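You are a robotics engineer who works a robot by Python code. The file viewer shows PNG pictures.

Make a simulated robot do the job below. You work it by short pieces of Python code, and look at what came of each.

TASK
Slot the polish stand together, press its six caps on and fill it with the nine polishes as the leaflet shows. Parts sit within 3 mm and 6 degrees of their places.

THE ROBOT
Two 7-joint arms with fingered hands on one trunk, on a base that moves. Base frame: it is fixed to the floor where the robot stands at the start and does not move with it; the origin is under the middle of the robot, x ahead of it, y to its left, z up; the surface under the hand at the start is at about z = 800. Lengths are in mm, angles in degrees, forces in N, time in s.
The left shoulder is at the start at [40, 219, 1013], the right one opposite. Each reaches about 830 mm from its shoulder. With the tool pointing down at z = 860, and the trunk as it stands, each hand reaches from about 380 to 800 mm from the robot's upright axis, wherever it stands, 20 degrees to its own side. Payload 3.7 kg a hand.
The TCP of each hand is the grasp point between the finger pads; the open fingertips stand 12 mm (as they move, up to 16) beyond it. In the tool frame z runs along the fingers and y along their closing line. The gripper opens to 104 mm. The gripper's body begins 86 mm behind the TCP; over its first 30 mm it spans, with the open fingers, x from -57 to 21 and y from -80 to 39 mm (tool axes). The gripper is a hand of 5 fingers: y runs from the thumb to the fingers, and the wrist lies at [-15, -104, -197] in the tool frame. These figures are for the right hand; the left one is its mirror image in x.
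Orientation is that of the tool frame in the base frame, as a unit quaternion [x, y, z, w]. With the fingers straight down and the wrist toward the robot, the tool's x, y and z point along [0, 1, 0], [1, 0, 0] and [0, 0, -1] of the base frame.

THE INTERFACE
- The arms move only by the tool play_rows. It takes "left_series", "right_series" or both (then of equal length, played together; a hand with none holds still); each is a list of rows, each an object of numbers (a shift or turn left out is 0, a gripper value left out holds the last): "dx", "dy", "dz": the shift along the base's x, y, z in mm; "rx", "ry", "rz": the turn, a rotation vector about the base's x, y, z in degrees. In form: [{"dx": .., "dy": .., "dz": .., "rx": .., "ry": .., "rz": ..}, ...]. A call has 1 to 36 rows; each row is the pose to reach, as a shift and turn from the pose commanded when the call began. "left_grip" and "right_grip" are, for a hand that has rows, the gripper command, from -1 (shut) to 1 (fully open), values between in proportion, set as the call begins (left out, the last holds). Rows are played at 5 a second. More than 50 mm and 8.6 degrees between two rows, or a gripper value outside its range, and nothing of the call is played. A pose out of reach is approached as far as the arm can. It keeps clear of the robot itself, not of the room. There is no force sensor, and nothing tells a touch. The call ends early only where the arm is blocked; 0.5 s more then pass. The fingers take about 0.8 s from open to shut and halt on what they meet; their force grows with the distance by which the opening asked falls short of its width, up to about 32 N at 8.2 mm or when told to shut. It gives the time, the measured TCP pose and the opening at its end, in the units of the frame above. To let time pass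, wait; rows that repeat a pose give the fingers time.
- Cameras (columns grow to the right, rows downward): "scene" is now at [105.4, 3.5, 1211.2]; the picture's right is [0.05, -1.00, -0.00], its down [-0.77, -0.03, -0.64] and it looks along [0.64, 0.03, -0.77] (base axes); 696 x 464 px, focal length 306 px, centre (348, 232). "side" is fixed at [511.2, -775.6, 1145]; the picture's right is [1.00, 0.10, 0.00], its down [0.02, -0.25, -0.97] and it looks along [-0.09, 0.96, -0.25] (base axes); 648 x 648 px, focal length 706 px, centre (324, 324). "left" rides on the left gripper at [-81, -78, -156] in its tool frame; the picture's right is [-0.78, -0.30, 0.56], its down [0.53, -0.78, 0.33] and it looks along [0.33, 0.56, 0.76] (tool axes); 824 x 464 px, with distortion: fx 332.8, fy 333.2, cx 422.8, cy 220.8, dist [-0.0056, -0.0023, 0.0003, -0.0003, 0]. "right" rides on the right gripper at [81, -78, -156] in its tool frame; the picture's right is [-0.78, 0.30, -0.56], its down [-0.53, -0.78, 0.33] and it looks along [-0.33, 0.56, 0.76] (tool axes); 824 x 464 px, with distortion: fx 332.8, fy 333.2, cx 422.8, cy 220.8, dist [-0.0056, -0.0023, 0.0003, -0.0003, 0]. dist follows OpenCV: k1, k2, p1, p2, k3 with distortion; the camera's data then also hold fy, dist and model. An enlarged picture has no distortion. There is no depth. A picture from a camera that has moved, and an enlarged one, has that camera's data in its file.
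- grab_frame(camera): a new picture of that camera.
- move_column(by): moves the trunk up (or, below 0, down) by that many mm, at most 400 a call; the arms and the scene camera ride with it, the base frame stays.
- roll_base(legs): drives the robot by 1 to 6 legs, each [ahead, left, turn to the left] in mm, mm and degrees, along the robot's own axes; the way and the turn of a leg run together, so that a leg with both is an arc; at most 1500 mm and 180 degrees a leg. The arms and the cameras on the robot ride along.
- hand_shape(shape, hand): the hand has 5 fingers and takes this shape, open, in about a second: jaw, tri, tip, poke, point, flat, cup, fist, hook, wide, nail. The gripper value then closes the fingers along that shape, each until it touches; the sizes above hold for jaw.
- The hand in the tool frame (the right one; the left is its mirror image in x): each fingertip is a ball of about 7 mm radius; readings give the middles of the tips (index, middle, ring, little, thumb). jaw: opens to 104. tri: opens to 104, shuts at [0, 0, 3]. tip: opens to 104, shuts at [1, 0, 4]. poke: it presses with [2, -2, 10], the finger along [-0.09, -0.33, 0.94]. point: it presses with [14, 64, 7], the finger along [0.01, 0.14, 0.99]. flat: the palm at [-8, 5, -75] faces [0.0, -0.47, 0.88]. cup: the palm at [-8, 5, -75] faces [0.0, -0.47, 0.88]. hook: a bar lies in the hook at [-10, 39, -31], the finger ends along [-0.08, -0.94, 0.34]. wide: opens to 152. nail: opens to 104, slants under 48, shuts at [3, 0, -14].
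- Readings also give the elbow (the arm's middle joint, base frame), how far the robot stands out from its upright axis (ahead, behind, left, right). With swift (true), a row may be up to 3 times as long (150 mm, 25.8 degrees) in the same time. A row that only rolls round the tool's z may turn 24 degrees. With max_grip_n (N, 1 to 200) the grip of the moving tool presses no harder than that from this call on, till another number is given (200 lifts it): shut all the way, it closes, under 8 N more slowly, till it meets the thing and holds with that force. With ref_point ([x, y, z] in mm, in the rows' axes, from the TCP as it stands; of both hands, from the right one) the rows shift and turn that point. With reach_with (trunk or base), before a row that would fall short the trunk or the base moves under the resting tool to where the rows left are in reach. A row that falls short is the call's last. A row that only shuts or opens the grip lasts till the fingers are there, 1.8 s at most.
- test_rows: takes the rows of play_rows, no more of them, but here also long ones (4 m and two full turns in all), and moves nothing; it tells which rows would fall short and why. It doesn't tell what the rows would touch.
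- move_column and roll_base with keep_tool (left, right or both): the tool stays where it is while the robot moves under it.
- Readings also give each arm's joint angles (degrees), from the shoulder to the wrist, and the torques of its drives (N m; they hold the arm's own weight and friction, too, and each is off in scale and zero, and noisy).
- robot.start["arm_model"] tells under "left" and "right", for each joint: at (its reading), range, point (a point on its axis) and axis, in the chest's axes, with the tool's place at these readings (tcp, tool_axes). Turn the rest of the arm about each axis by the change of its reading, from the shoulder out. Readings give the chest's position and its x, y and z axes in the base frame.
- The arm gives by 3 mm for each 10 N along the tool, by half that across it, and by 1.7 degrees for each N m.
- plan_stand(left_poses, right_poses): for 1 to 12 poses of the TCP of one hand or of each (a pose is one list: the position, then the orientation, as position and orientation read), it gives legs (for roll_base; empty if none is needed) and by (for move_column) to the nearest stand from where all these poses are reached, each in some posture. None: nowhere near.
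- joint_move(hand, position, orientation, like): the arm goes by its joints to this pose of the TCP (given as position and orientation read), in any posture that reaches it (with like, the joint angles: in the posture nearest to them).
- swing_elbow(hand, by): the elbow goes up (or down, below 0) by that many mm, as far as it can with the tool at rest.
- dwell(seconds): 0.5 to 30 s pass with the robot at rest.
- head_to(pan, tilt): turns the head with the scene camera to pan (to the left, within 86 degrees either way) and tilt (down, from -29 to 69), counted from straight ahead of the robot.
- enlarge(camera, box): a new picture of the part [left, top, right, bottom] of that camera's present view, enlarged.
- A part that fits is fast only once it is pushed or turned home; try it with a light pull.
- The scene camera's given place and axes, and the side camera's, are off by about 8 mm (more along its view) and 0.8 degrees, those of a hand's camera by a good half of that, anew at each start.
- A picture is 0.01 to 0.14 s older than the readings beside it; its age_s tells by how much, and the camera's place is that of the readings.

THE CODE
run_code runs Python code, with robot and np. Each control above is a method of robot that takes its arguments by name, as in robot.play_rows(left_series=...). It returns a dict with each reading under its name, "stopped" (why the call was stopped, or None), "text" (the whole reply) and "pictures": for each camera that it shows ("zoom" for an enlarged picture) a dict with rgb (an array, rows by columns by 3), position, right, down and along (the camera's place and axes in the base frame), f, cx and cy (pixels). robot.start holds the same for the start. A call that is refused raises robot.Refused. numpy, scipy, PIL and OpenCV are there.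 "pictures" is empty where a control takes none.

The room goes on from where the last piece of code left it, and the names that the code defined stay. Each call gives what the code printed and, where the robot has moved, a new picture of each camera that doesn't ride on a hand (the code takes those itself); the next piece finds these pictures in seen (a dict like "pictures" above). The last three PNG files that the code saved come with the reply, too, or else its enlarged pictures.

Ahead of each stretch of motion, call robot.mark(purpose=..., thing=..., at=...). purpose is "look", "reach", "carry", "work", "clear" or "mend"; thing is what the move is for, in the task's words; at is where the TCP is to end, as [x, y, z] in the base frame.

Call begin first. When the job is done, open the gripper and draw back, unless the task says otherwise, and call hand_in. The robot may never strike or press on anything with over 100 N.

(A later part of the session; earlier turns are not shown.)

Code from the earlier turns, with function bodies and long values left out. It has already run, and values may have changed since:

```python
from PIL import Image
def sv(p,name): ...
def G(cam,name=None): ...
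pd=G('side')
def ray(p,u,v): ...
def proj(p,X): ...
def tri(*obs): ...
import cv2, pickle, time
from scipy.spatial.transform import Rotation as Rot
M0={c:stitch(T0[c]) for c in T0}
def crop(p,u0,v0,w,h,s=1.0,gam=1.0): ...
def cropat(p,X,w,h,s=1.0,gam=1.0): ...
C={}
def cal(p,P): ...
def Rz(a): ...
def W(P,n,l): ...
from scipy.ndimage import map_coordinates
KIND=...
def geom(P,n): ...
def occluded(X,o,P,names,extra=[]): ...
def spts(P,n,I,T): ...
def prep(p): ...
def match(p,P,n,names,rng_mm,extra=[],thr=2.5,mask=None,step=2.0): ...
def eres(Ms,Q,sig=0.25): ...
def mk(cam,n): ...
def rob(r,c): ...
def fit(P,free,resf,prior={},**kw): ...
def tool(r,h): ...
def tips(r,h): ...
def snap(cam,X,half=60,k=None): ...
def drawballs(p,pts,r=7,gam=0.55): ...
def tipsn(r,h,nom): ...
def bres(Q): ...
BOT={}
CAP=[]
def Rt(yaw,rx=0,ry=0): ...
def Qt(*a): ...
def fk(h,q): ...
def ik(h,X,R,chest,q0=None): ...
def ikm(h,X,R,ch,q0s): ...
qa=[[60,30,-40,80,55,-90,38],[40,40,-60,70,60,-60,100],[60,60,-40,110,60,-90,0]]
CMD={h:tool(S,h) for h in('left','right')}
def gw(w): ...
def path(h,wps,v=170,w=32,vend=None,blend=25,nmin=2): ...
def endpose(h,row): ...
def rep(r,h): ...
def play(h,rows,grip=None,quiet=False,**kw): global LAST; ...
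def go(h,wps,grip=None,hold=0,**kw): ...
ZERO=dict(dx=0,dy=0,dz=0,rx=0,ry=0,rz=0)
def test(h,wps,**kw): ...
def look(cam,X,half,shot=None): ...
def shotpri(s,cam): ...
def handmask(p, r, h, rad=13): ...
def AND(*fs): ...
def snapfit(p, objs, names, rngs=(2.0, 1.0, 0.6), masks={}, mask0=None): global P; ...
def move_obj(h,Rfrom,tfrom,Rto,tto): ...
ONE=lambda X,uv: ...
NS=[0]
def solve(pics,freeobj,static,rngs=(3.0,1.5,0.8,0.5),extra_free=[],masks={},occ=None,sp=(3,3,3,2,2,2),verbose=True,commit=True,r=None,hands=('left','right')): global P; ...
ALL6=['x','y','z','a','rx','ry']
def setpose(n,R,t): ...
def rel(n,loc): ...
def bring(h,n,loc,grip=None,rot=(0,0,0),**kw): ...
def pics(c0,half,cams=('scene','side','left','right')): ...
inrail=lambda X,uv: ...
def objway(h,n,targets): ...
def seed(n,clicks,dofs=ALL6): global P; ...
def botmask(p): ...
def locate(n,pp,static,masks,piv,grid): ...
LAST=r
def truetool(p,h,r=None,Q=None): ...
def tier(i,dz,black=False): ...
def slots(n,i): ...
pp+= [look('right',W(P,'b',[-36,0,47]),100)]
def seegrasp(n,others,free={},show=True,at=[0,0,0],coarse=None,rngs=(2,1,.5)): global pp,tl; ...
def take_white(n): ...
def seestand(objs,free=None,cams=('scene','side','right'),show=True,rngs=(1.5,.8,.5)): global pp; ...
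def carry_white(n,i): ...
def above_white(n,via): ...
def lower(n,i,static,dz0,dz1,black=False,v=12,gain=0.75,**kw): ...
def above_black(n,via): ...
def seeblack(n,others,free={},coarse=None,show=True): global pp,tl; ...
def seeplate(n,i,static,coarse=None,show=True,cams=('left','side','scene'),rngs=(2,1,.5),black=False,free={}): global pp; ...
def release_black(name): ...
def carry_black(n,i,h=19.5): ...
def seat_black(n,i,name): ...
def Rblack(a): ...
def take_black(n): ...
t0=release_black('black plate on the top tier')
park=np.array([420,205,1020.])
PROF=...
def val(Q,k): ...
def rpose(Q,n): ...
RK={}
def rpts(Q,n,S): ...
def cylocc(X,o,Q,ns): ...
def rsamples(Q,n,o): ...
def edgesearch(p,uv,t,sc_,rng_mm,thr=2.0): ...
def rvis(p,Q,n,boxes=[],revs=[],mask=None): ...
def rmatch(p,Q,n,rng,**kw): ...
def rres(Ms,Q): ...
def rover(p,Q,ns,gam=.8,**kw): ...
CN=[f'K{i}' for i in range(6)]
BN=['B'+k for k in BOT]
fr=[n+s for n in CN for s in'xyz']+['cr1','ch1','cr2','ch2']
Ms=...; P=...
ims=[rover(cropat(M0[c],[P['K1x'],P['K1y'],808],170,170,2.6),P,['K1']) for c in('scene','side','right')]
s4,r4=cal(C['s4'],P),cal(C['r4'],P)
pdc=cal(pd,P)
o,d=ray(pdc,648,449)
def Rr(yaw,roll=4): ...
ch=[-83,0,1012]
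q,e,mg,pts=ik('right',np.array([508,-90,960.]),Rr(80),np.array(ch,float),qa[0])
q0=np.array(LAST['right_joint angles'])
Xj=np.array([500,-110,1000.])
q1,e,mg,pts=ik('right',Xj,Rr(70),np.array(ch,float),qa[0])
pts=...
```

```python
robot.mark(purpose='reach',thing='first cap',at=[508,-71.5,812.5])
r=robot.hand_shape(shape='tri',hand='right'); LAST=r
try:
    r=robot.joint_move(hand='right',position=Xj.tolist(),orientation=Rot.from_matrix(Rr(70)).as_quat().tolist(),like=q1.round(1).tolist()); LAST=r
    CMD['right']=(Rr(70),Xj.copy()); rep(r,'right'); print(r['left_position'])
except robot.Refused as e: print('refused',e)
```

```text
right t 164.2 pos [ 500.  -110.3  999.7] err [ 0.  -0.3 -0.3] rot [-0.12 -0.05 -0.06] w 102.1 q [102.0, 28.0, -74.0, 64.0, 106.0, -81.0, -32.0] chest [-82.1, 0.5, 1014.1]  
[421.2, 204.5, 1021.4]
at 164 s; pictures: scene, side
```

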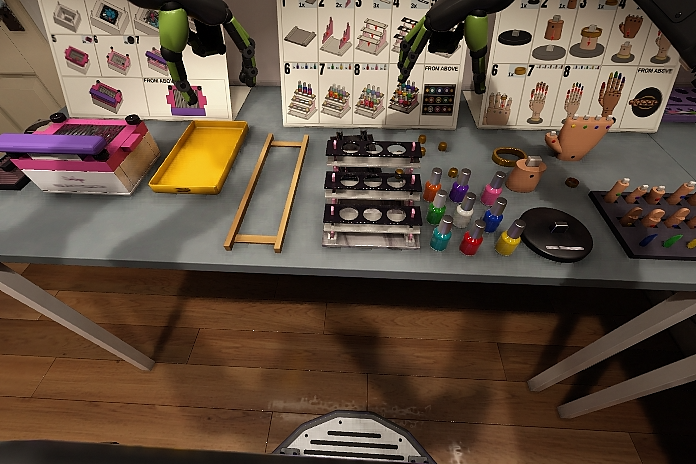

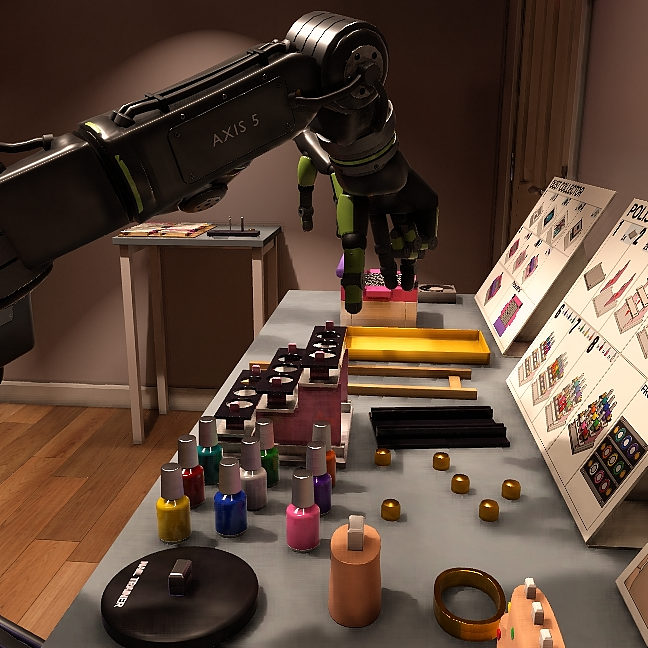

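```python
STAND=['b','pL','pR','s0','s5','s4','s1','s2','s3']
mk2={'pL':inrail,'pR':inrail}
def solve2(pics,free,boxes,revs,rngs=(1.5,.8,.5),verbose=True,sp=(3,3,3,2,4,4),commit=True,allrev=None):
    """free: {name:[dofs]} for plates or round things; boxes, revs: things taken as known"""
    global P
    Q=dict(P); keys=[]; pr={}; ok=[]
    for p in pics:
        if p['cam']!='side':
            if 'shot' not in p: NS[0]+=1; p['shot']=f'k{NS[0]}'
            for j in range(6):
                k=f"n_{p['shot']}_{j}"; keys.append(k); pr[k]=(0,[.8,.8,.8,.1,.1,.1][j]); Q.setdefault(k,0.)
    for n,l in free.items():
        for sfx in l:
            k=n+sfx; Q.setdefault(k,0.); keys.append(k); ok.append(k); pr[k]=(Q[k],dict(zip(ALL6,sp))[sfx])
    bx=list(dict.fromkeys([n for n in free if n in KIND]+list(boxes))); rv=list(dict.fromkeys([n for n in free if n in RK]+list(revs)))
    allrev=CN+BN; hms={id(p):AND(*[handmask(p,LAST,h,rad=(11 if h=='right' else 13)) for h in('left','right')]) for p in pics}
    for rg in rngs:
        M1=[];M2=[]
        for p in pics:
            o=cal(p,Q)['position']; cm=lambda X,uv:~cylocc(X,o,Q,allrev)
            for n in bx:
                m=match(p,Q,n,STAND,rg if n in free else min(rg,1.5),mask=AND(hms[id(p)],cm,mk2.get(n,ONE)),step=3.5)
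                if m and len(m['I'])>5: M1.append(m)
            for n in rv:
                m=rmatch(p,Q,n,rg if n in free else min(rg,1.5),boxes=STAND,revs=allrev,mask=(fingermask(p) if n in free else hms[id(p)]))
                if m: M2.append(m)
        f=lambda Q:rob(np.concatenate([eres(M1,Q,1) if M1 else [],rres(M2,Q) if M2 else []]),rg/2.5)/0.6
        Q,sd,s=fit(Q,keys,f,pr,max_nfev=12)
    if verbose:
        print('fit',{k:(round(Q[k],2),round(sd[k],2)) for k in ok})
        d={}
        for m in M1: d.setdefault((m['p']['cam'],m['n'] if m['n'] in free else 'st'),[]).append(eres([m],Q,1))
        for m in M2: d.setdefault((m['p']['cam'],m['n'] if m['n'] in free else 'st'),[]).append(rres([m],Q))
        print('  ',[(*k,len(np.concatenate(v)),round(float(np.median(np.abs(np.concatenate(v)))),2)) for k,v in d.items()])
    if commit: P=Q
    return Q
def fingermask(p):
    # tighter than handmask: tip balls and the last two links of the right hand
    R,t=tool(LAST,'right'); tp_=np.array(LAST['right_fingertips']); pts=[]
    for j,sg in((0,1),(1,1),(4,-1)):
        a=tp_[j]; w=abs(a[1]); lean=np.radians(np.clip(36-0.72*w,-15,32))
        b=a+19*np.array([0,sg*np.sin(lean),-np.cos(lean)]); c=b+26*np.array([0,sg*np.sin(lean*0.6),-np.cos(lean*.6)]); r0=8.2 if j==4 else 7.4
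        pts+=[[*(a+(b-a)*u),r0+1.5*u] for u in np.linspace(0,1,6)]+[[*(b+(c-b)*u),r0+2] for u in np.linspace(0,1,6)]
    pts+=[[5,-38,z,19] for z in(-55,-70,-85)]+[[x,y,-45,10] for x in(-34,-50) for y in(-8,5,18)]
    pts=np.array(pts); pts[:,:3]=pts[:,:3]@R.T+t; o=cal(p,P)['position']
    def f(X,uv):
        d=X-o; L=np.linalg.norm(d,axis=1); d=d/L[:,None]; c=pts[:,:3]-o; al=d@c.T
        dist=np.sqrt(np.maximum((c**2).sum(1)[None]-al**2,0))
        return ~((dist<pts[:,3][None])&(al<L[:,None]+3)&(al>0)).any(1)
    return f
def zoomset(pp,X,half,ns,name,tw=None,size=430):
    ims=[]
    for p in pp:
        q=cal(p,P); s_=q['f']/((np.array(X)-q['position'])@q['along']); u,v=proj(q,X); h=half*s_
        c=crop(p,round(u-h),round(v-h),2*h,2*h,size/(2*h)); c.pop('g',None)
        if tw is not None: c['rgb']=drawballs(c,tw,gam=1)
        im=rover(c,P,ns,gam=.7,boxes=STAND,revs=CN+BN,mask=fingermask(p)); ims.append(cv2.resize(im,(size,size)))
    Image.fromarray(np.hstack(ims)).save(name)
def truetips(p):
    R_,t_=truetool(p,'right'); print('true-cmd',(t_-CMD['right'][1]).round(2),np.degrees(Rot.from_matrix(R_@CMD['right'][0].T).as_rotvec()).round(2))
    return R_,t_,(np.array(LAST['right_fingertips'])@R_.T+t_)[[0,1,4]]
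def capgoal(n,yaw):
    R=Rr(yaw); c=np.array([P[n+'x'],P[n+'y'],809.2]); return c-R@[0,1.0,3.6],R
def above_cap(n,yaw,via=[],grip=gw(27)):
    g,R=capgoal(n,yaw); robot.mark(purpose='reach',thing='gold cap',at=g.tolist())
    wp=via+[(g+[0,0,90],R),(g+[0,0,13],R)]
    return go('right',wp,grip=grip,v=180,w=36,blend=30)
def seepick(n,yaw,free={}):
    global pp,DT
    c=np.array([P[n+'x'],P[n+'y'],812]); pp=[look('right',c+[0,0,0],75),look('side',c+[0,0,10],40),look('scene',c,40)]
    solve2(pp,free,[],[k for k in CN if P[k+'z']<805 and k not in free],rngs=(1.5,.8,.5))
    R_,t_,tw=truetips(pp[0]); DT=t_-CMD['right'][1]; print('tips from cap foot',((tw-rpose(P,n)[1])@Rz(yaw)).round(1).tolist())
    zoomset(pp,c+[0,0,4],28,[n],'a.png',tw)
r=above_cap('K0',90); seepick('K0',90)
```

```text
right t 166.3 pos [509.3 -72.7 825.7] err [ 1.2 -1.2 -0.1] rot [ 0.   -0.01 -0.11] w 27.0 q [84.0, 22.0, -74.0, 58.0, 106.0, -75.0, -59.0] chest [-81.9, -0.6, 1012.9]  
fit {}
   [('right', 'st', 112, 0.05), ('side', 'st', 89, 0.08), ('scene', 'st', 238, 0.08)]
true-cmd [ 2.07 -0.71  1.16] [ 0.04 -0.07 -0.15]
tips from cap foot [[18.7, 6.9, 22.4], [19.7, -10.7, 23.6], [-23.8, -1.6, 24.1]]
at 166 s; pictures: scene, side, a.png
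```

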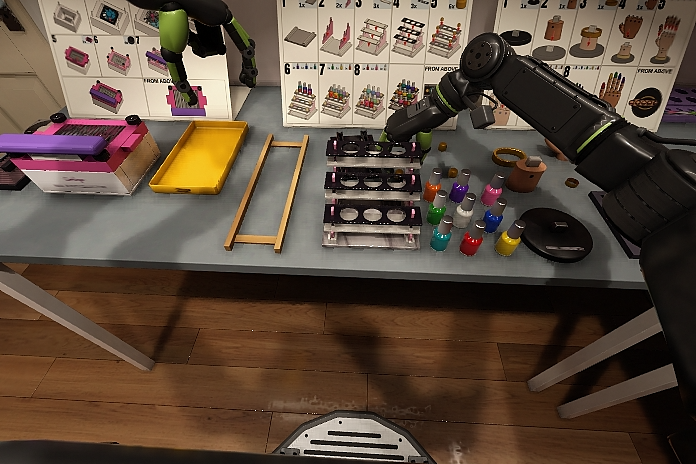

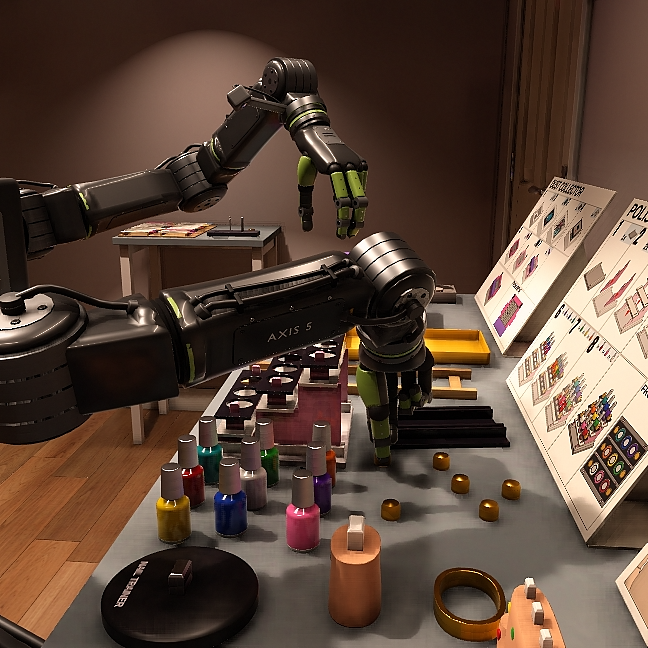

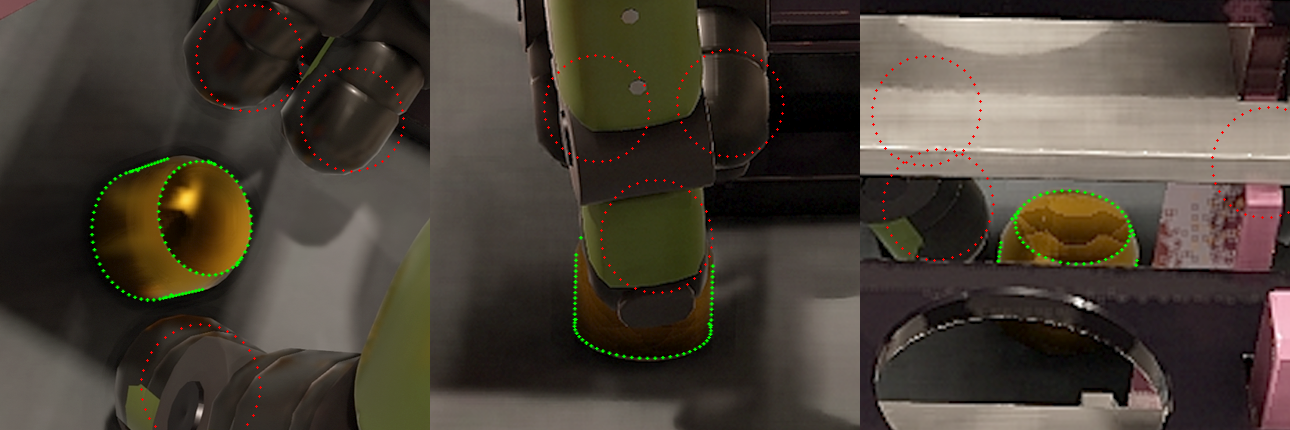

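```python
for j,d in enumerate([1.0,0.1,-0.3,0.01,0.04,0.02]): P[f'c_right{j}']+=d; P[f"n_{pp[0]['shot']}_{j}"]-=d
for j,d in enumerate([0.7,0.25,-0.1,0.02,0.07,0.03]): P[f'c_left{j}']+=d
R_,t_,tw=truetips(pp[0]); DT=t_-CMD['right'][1]; zoomset(pp,[P['K0x'],P['K0y'],816],28,['K0'],'a.png',tw)
def take_cap(n,yaw,F=10):
    global pp
    g,R=capgoal(n,yaw); g=g-DT*[1,1,0.5]
    go('right',[(g+[0,0,8],R),(g,R)],v=35,blend=2)
    play('right',[ZERO]*3,grip=-1,max_grip_n=F); print(LAST['right_fingertips'])
    c=np.array([P[n+'x'],P[n+'y'],812]); pp=[look('right',c,75),look('side',c,40),look('scene',c,40)]
    solve2(pp,{n:ALL6[:3]+['rx','ry']},[],[k for k in CN if P[k+'z']<805 and k!=n],rngs=(1.5,.8,.5),sp=(1.5,1.5,.7,1,2,2))
    R_,t_,tw=truetips(pp[0]); print('tips from cap foot',((tw-rpose(P,n)[1])@Rz(yaw)).round(1).tolist())
    zoomset(pp,c+[0,0,-2],28,[n],'b.png',tw)
take_cap('K0',90)
```

```text
true-cmd [ 1.32 -0.82  0.28] [ 0.   -0.05 -0.13]
right t 167.4 pos [506.4 -71.  813.4] err [-0.4 -0.3  0.7] rot [ 0.   -0.01 -0.11] w 27.0 q [82.0, 22.0, -74.0, 59.0, 106.0, -74.0, -59.0] chest [-81.8, -0.5, 1012.9]  
right t 168.9 pos [506.5 -71.  813.5] err [-0.3 -0.3  0.8] rot [ 0.   -0.01 -0.11] w 10.8 q [82.0, 22.0, -74.0, 59.0, 106.0, -74.0, -59.0] chest [-81.8, -0.5, 1012.9]  
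[[8.6, 11.6, 3.9], [-9.5, 13.3, 4.5], [-24.0, -6.9, -60.4], [-34.9, -7.9, -65.7], [0.3, -12.5, 3.4]]
fit {'K0x': (508.22, 0.19), 'K0y': (-70.64, 0.46), 'K0z': (800.18, 0.28), 'K0rx': (-0.76, 1.28), 'K0ry': (0.28, 0.88)}
   [('right', 'K0', 52, 0.04), ('side', 'K0', 34, 0.22), ('side', 'st', 70, 0.06), ('scene', 'K0', 32, 0.38), ('scene', 'st', 178, 0.08)]
true-cmd [-0.76  0.58  1.15] [ 0.04 -0.   -0.09]
tips from cap foot [[12.1, 10.5, 9.1], [13.8, -7.6, 9.8], [-12.0, 2.3, 10.2]]
at 169 s; pictures: scene, side, a.png, b.png
```

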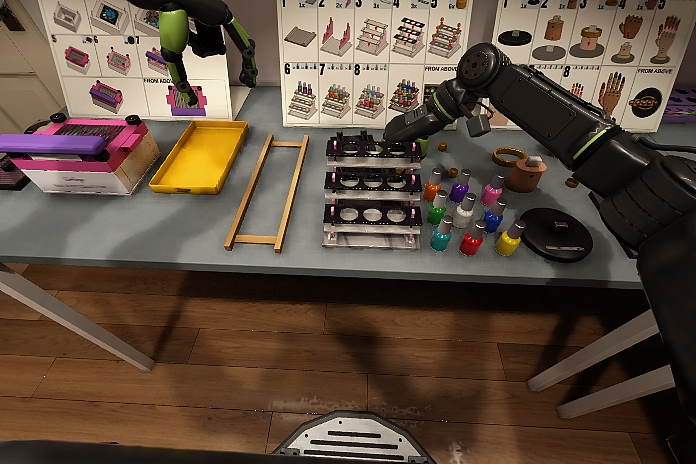

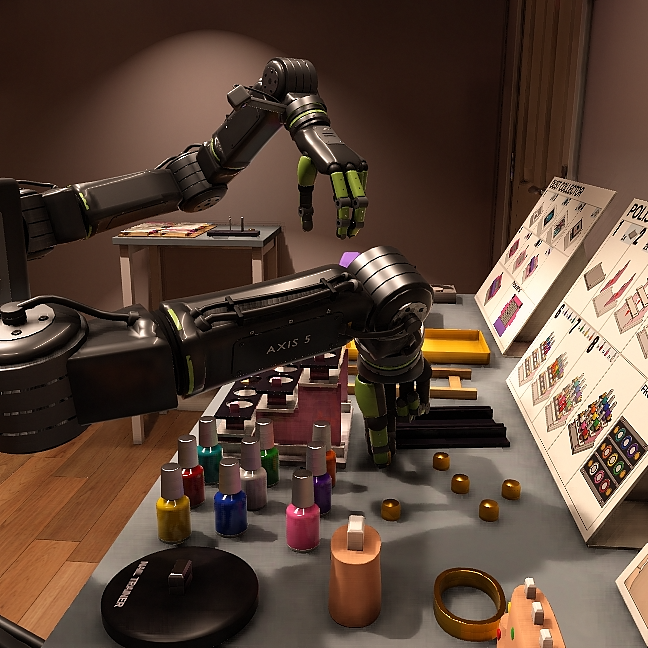

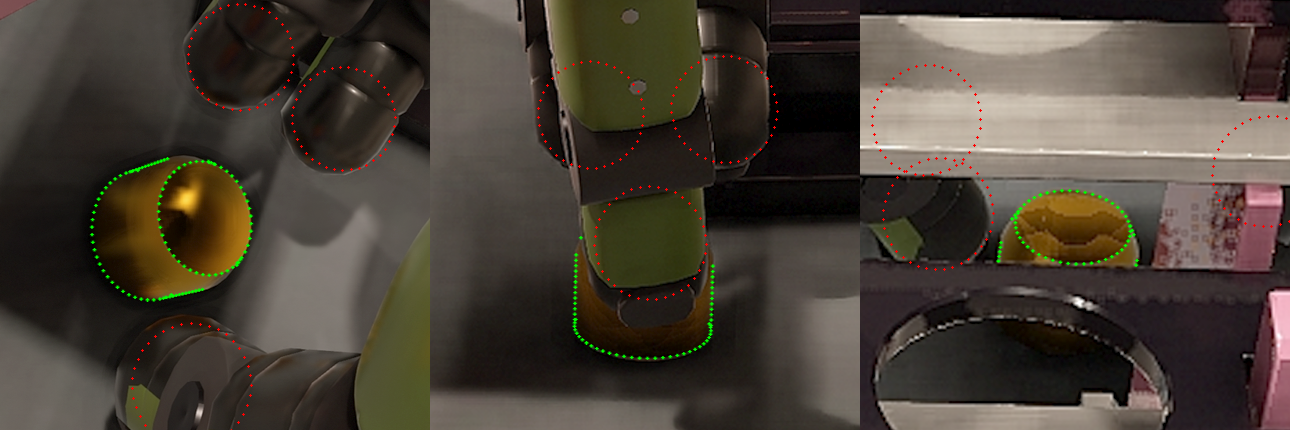

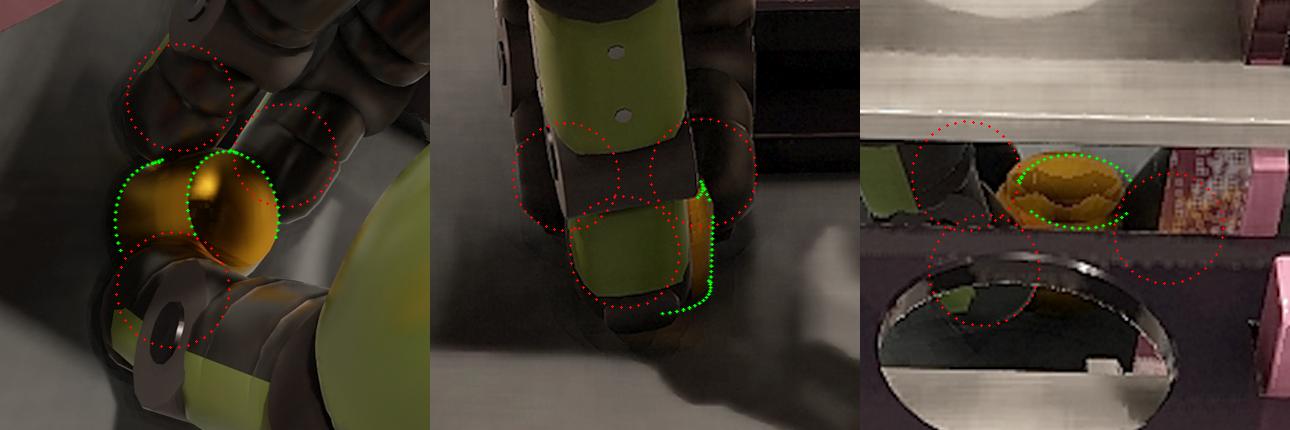

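```python
def tabtop(i,side): return W(P,'pL' if side>0 else 'pR',[(i-1)*46,0,22+30*i+34])
def rway(n,targets,dyaw=None):
    R,t=rpose(P,n); out=[]
    Rc,tc=CMD['right']; yaw=np.degrees(np.arctan2(Rc[1,1],Rc[0,1]))
    D=Rz(0 if dyaw is None else dyaw-yaw)@R.T
    for X in targets: out.append((D@(tc-t)+X,D@Rc))
    P.update({n+'x':X[0],n+'y':X[1],n+'z':X[2],n+'rx':0.,n+'ry':0.}); return out
def carry_cap(n,i,side):
    T=tabtop(i,side); t0=CMD['right'][1].copy(); P[n+'rx']=0;P[n+'ry']=0
    zc=max(T[2]+22,948)
    if side>0: via=[np.array([485,-60,zc+2]),np.array([T[0]-2,T[1]-8,zc])]
    else: via=[np.array([478,-125,zc-5]),np.array([T[0]-2,T[1]-6,max(T[2]+30,zc-15)])]
    wp=rway(n,via+[T+[0,0,14],T+[0,0,4]],90.4)
    robot.mark(purpose='carry',thing='gold cap to its tab',at=(wp[-1][0]-[0,0,14]).tolist())
    return go('right',[(t0+[0,0,70],None)]+wp,v=160,w=36,blend=25)
def seecap(n,i,side,cams=('right','scene','left','side'),rngs=(2,1,.5),name='a.png',sp=(2,2,2,1,4,4)):
    global pp
    T=tabtop(i,side); c=T+[0,0,8]
    pp=[look(cm,c+([10,-side*15,-8] if cm!='side' else 0),{'right':55,'scene':85,'left':75,'side':60}[cm]) for cm in cams]
    solve2(pp,{n:ALL6[:3]+['rx','ry']},STAND,[],rngs=rngs,sp=sp)
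    d=rpose(P,n)[1]-T; print('cap foot from tab top',d.round(2),'tilt',round(P[n+'rx'],1),round(P[n+'ry'],1))
    if name: zoomset(pp,rpose(P,n)[1]+[0,0,4],24,[n],name)
    return d
seestand(['s0','s5','s4','s1','s2','s3'],{k:ALL6 for k in['pL','pR','s1','s2','s3']},cams=('scene','left'),show=False)
r=carry_cap('K0',0,1); d=seecap('K0',0,1)
```

```text
fit {'pLx': (393.17, 0.22), 'pLy': (51.68, 0.2), 'pLz': (809.05, 0.32), 'pLa': (0.31, 0.1), 'pLrx': (-0.1, 0.16), 'pLry': (-0.07, 0.19), 'pRx': (394.09, 0.22), 'pRy': (-76.11, 0.27), 'pRz': (808.96, 0.25), 'pRa': (0.47, 0.14), 'pRrx': (0.1, 0.21), 'pRry': (0.02, 0.18), 's1x': (347.7, 0.07), 's1y': (-13.02, 0.09), 's1z': (855.15, 0.13), 's1a': (0.47, 0.07), 's1rx': (0.14, 0.11), 's1ry': (-0.22, 0.25), 's2x': (393.64, 0.08), 's2y': (-11.91, 0.09), 's2z': (885.06, 0.13), 's2a': (0.1, 0.08), 's2rx': (0.18, 0.1), 's2ry': (0.03, 0.22), 's3x': (440.03, 0.11), 's3y': (-11.44, 0.11), 's3z': (915.02, 0.14), 's3a': (0.31, 0.09), 's3rx': (0.01, 0.1), 's3ry': (-0.01, 0.19)}
   [('scene', 'pL', 100, 0.09), ('scene', 'pR', 100, 0.05), ('scene', 's1', 272, 0.13), ('scene', 's2', 276, 0.16), ('scene', 's3', 277, 0.16), ('scene', 'b', 145, 0.14), ('scene', 's0', 143, 0.13), ('scene', 's5', 149, 0.16), ('scene', 's4', 157, 0.21), ('left', 'pL', 110, 0.09), ('left', 'pR', 94, 0.12), ('left', 's1', 291, 0.12), ('left', 's2', 280, 0.09), ('left', 's3', 289, 0.09), ('left', 'b', 220, 0.22), ('left', 's0', 155, 0.12), ('left', 's5', 158, 0.07), ('left', 's4', 160, 0.08)]
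   {'scene': [-0.01, -0.02, -0.51, -0.03, -0.0, 0.05], 'left': [0.3, 0.35, -0.83, 0.09, -0.0, 0.05]}
pL off (base axes) [ 0.69 -0.32 -0.28] rot [-0.1  -0.07 -0.16]
pR off (base axes) [ 0.58 -0.12 -0.37] rot [0.1  0.02 0.  ]
right t 172.4 pos [343.9  51.5 881.7] err [-1.7  0.1  0.2] rot [-0.02 -0.01  0.06] w 10.7 q [92.0, 23.0, -79.0, 99.0, 99.0, -65.0, -17.0] chest [-82.0, 2.1, 1011.1]  
fit {'K0x': (346.53, 0.15), 'K0y': (51.64, 0.22), 'K0z': (869.88, 0.14), 'K0rx': (-3.29, 1.05), 'K0ry': (1.47, 0.71)}
   [('right', 'st', 228, 0.08), ('scene', 'st', 564, 0.15), ('left', 'st', 182, 0.15), ('side', 'st', 453, 0.14), ('right', 'K0', 56, 0.06), ('scene', 'K0', 66, 0.06), ('left', 'K0', 16, 0.15), ('side', 'K0', 47, 0.16)]
cap foot from tab top [-0.58  0.11  4.89] tilt -3.3 1.5
at 172 s; pictures: scene, side, a.png
```

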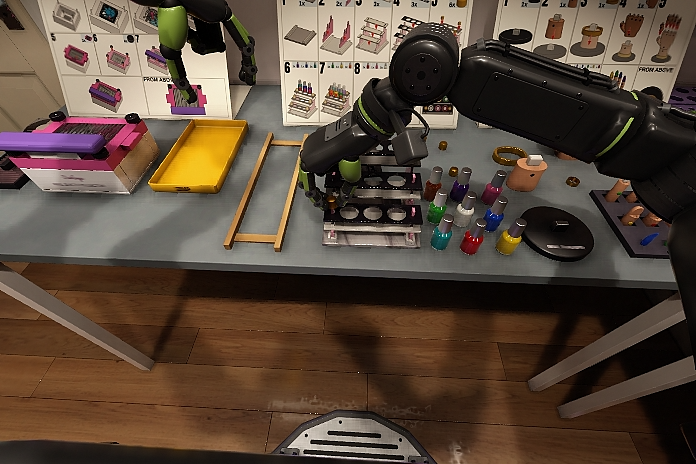

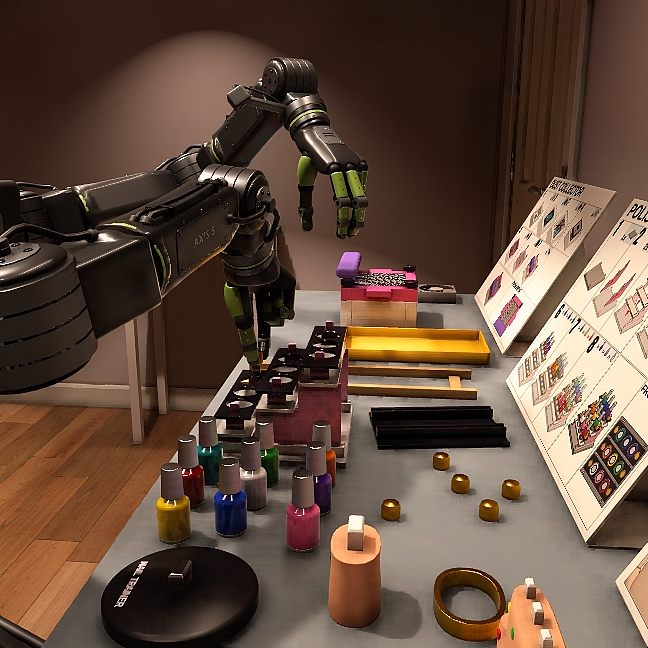

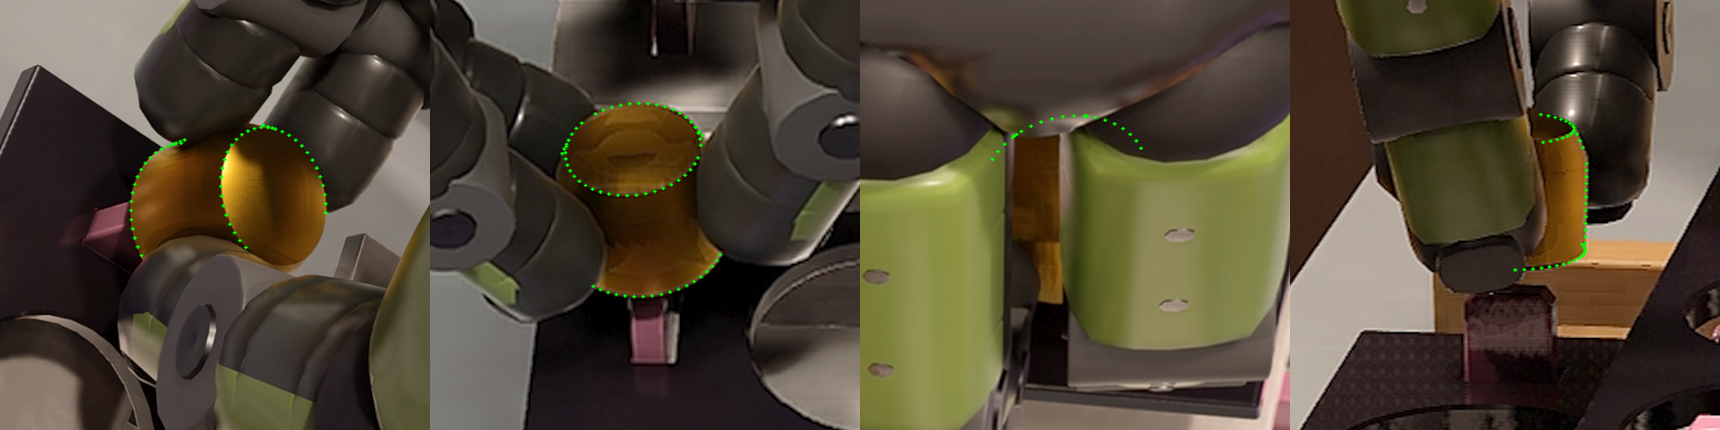

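```python
import inspect
d=seecap('K0',0,1,cams=('right','scene','side'),rngs=(1,.5))
print(CMD['right'][1], tabtop(0,1))
```

```text
fit {'K0x': (346.49, 0.16), 'K0y': (51.58, 0.24), 'K0z': (869.94, 0.14), 'K0rx': (-3.52, 1.08), 'K0ry': (1.45, 0.71)}
   [('right', 'st', 229, 0.07), ('scene', 'st', 564, 0.15), ('side', 'st', 457, 0.14), ('right', 'K0', 54, 0.08), ('scene', 'K0', 66, 0.05), ('side', 'K0', 47, 0.15)]
cap foot from tab top [-0.61  0.04  4.95] tilt -3.5 1.4
[345.64  51.44 881.46] [347.1   51.53 864.99]
at 172 s; pictures: a.png
```

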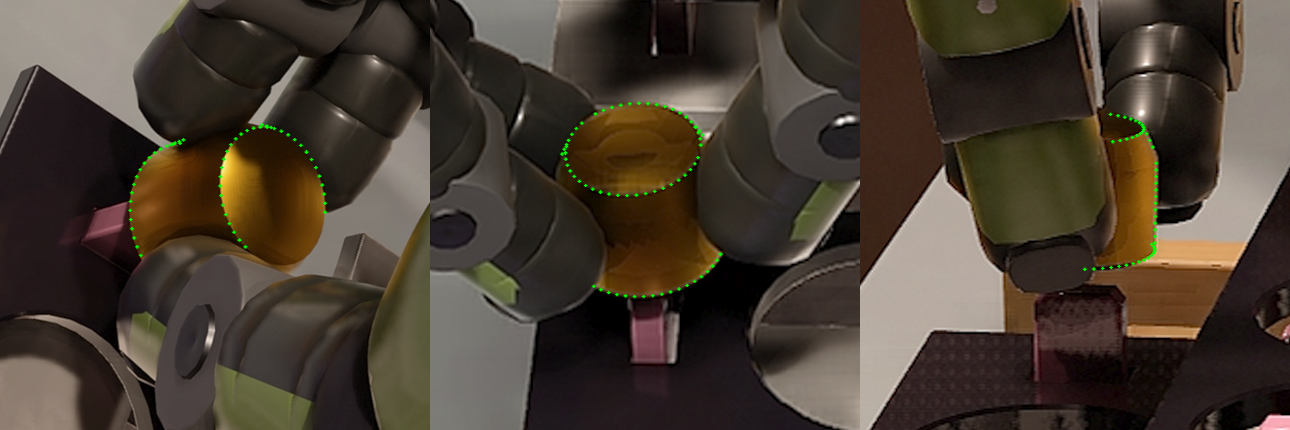

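```python
T=tabtop(0,1)
wp=rway('K0',[T+[0,0,1.5]])
robot.mark(purpose='carry',thing='gold cap onto its tab',at=(wp[-1][0]-[0,0,9]).tolist())
go('right',wp,v=20,w=10,nmin=3)
d=seecap('K0',0,1,cams=('right','scene','side'),rngs=(1.5,1,.5))
```

```text
right t 173.7 pos [346.2  49.8 878.8] err [ 0.2 -0.9  0.8] rot [-0.2   0.19 -0.17] w 9.5 q [89.0, 26.0, -78.0, 101.0, 98.0, -61.0, -18.0] chest [-82.1, 2.1, 1011.1]  
fit {'K0x': (347.38, 0.18), 'K0y': (51.36, 0.23), 'K0z': (866.58, 0.14), 'K0rx': (1.96, 1.05), 'K0ry': (-0.91, 0.72)}
   [('right', 'st', 221, 0.07), ('scene', 'st', 542, 0.16), ('side', 'st', 446, 0.14), ('right', 'K0', 59, 0.05), ('scene', 'K0', 62, 0.04), ('side', 'K0', 47, 0.19)]
cap foot from tab top [ 0.28 -0.17  1.59] tilt 2.0 -0.9
at 174 s; pictures: scene, side, a.png
```

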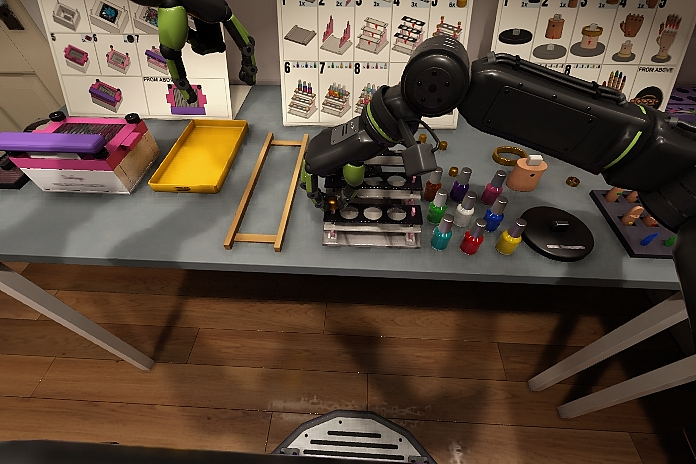

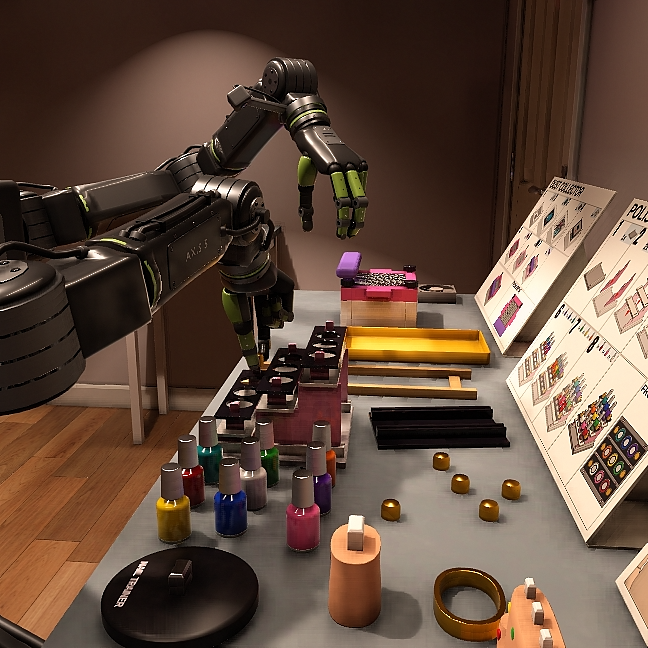

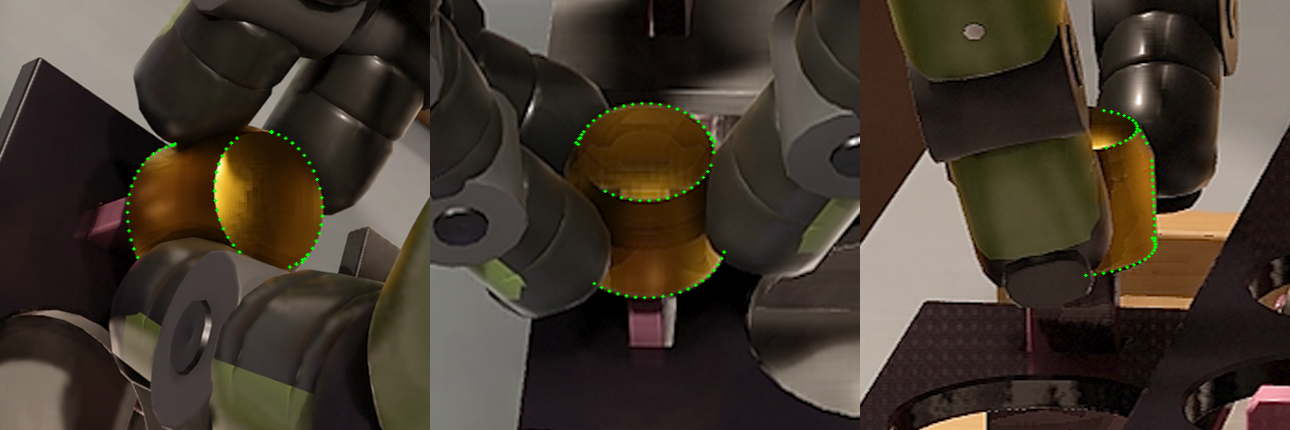

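```python
P['K0rx']*=0.5; P['K0ry']*=0.5
wp=rway('K0',[T+[0,0,-4.5]])
robot.mark(purpose='work',thing='press gold cap onto its tab',at=(wp[-1][0]-[0,0,3]).tolist())
go('right',wp,v=12,w=10,nmin=4)
print(LAST['right_fingertips'],LAST['right_joint torques'])
d=seecap('K0',0,1,cams=('right','scene','side'),rngs=(3,2,1,.5))
```

```text
right t 174.9 pos [346.2  50.4 876.4] err [ 0.4 -0.7  4.5] rot [ 0.32  0.08 -0.06] w 10.3 q [89.0, 25.0, -78.0, 100.0, 98.0, -62.0, -18.0] chest [-83.2, 0.0, 1009.6]  
[[9.1, 10.7, 3.8], [-8.5, 12.1, 2.5], [-25.1, -4.7, -66.0], [-37.1, -6.1, -70.9], [1.2, -12.2, 3.0]] [11.56, -0.35, 2.98, -0.1, -0.23, -0.02, -0.06]
fit {'K0x': (347.86, 0.29), 'K0y': (52.3, 0.36), 'K0z': (863.48, 0.24), 'K0rx': (2.3, 1.46), 'K0ry': (1.12, 1.06)}
   [('right', 'st', 212, 0.08), ('scene', 'st', 540, 0.14), ('side', 'st', 433, 0.14), ('right', 'K0', 42, 0.22), ('scene', 'K0', 51, 0.16), ('side', 'K0', 37, 0.52)]
cap foot from tab top [ 0.76  0.76 -1.51] tilt 2.3 1.1
at 175 s; pictures: scene, side, a.png
```

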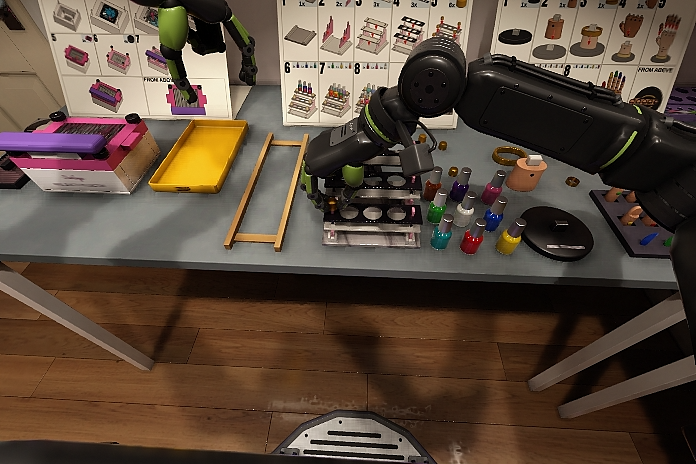

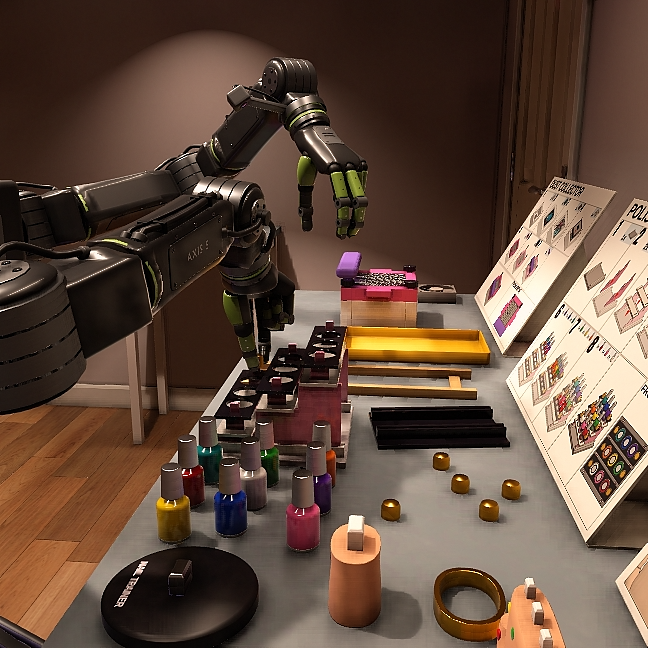

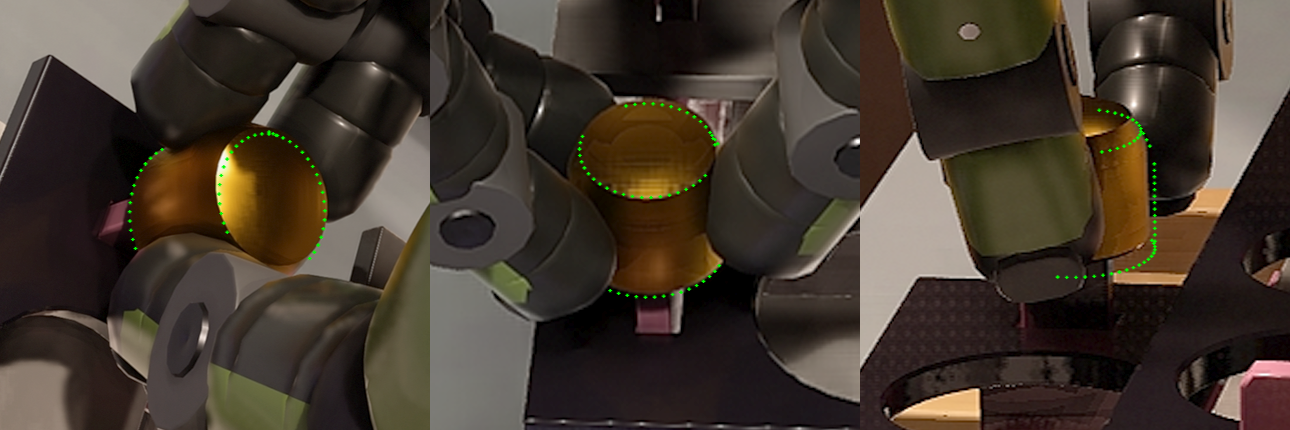

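```python
P.update(K0x=T[0],K0y=T[1],K0z=T[2]-0.2,K0rx=0,K0ry=0)
d=seecap('K0',0,1,cams=('right','scene','side'),rngs=(1.5,1,.5,.4))
ims=[]
for cm,hh in(('right',22),('scene',30),('side',22),('left',30)):
    p=look(cm,T+[0,0,2],hh); im=(255*(p['rgb']/255.)**0.55).astype(np.uint8); ims.append(cv2.resize(im,(600,600),interpolation=cv2.INTER_CUBIC))
Image.fromarray(np.vstack([np.hstack(ims[:2]),np.hstack(ims[2:])])).save('b.png')
```

```text
fit {'K0x': (347.41, 0.17), 'K0y': (51.87, 0.27), 'K0z': (864.99, 0.14), 'K0rx': (1.3, 1.19), 'K0ry': (-2.04, 0.73)}
   [('right', 'st', 212, 0.07), ('scene', 'st', 540, 0.14), ('side', 'st', 434, 0.14), ('right', 'K0', 55, 0.06), ('scene', 'K0', 60, 0.04), ('side', 'K0', 49, 0.1)]
cap foot from tab top [ 0.31  0.34 -0.  ] tilt 1.3 -2.0
at 175 s; pictures: a.png, b.png
```

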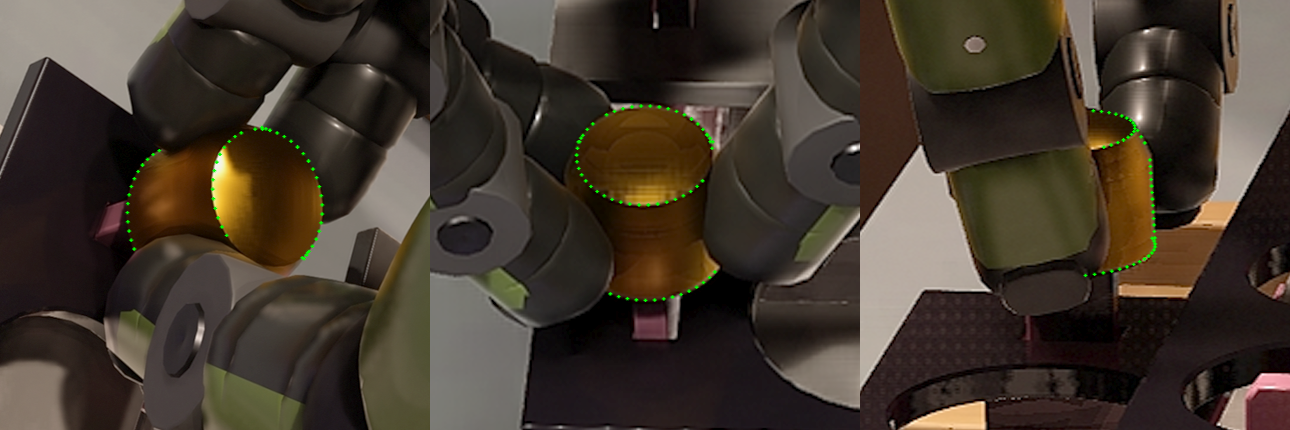

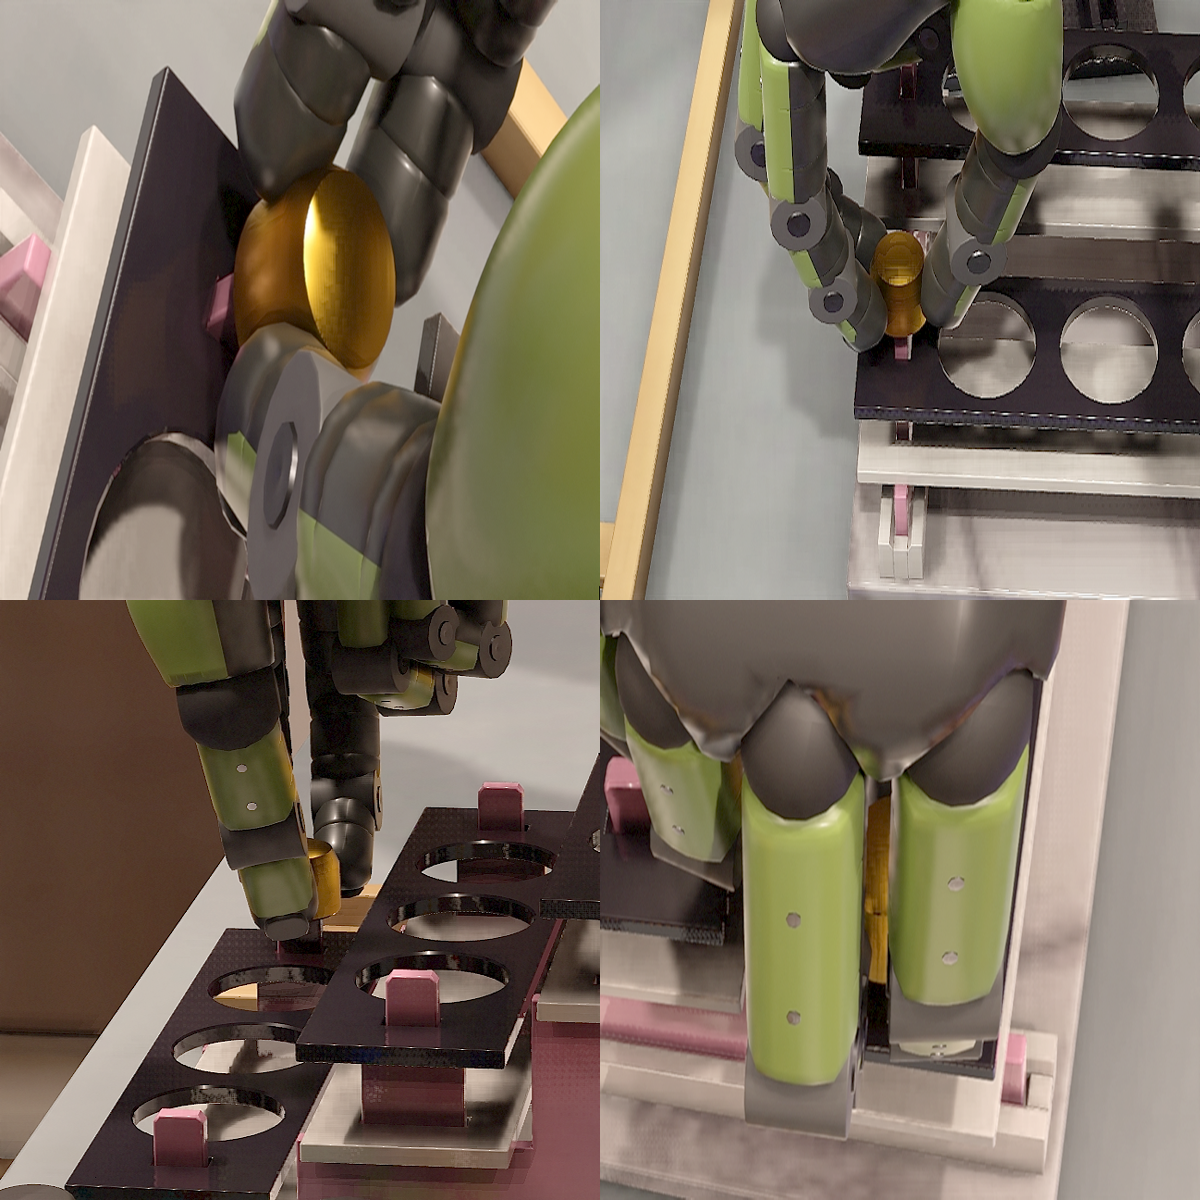

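```python
print(KIND, RK)
import pprint
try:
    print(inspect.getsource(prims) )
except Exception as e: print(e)
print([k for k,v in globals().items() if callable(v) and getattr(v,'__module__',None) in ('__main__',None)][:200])
ims=[]
for cam,box in(('side',[420,440,530,530]),('side',[370,470,440,530]),('scene',[550,165,595,195]),('scene',[400,0,470,50])):
    r=robot.enlarge(camera=cam,box=box); z=r['pictures']['zoom']['rgb']; print(z.shape)
    ims.append(cv2.resize(z,(700,520),interpolation=cv2.INTER_CUBIC))
Image.fromarray(np.vstack([np.hstack(ims[:2]),np.hstack(ims[2:])])).save('a.png')
```

```text
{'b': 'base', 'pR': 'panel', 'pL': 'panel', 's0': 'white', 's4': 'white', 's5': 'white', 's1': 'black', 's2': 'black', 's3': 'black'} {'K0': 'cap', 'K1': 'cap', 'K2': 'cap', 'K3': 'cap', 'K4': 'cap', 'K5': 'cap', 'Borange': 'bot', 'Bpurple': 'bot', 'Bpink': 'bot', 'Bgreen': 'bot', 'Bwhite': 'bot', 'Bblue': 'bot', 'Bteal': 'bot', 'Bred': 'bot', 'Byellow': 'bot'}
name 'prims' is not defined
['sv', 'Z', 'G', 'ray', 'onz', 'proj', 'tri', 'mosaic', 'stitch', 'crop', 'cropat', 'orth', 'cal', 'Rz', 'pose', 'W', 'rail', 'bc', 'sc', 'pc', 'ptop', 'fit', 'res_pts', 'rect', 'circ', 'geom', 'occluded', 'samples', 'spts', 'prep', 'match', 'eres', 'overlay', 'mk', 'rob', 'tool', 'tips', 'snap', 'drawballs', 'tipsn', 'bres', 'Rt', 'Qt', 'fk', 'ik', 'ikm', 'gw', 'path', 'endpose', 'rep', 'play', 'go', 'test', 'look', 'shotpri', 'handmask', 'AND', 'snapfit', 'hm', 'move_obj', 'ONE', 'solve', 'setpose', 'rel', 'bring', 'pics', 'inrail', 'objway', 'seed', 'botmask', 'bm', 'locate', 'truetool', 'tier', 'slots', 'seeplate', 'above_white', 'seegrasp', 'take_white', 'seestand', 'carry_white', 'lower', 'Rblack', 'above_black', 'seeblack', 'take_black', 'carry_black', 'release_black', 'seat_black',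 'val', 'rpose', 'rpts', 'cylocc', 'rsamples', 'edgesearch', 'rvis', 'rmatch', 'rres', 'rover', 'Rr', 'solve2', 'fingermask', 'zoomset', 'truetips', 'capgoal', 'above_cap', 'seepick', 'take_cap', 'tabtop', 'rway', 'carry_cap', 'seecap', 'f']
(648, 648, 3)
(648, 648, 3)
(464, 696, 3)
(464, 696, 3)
at 175 s; pictures: a.png
```

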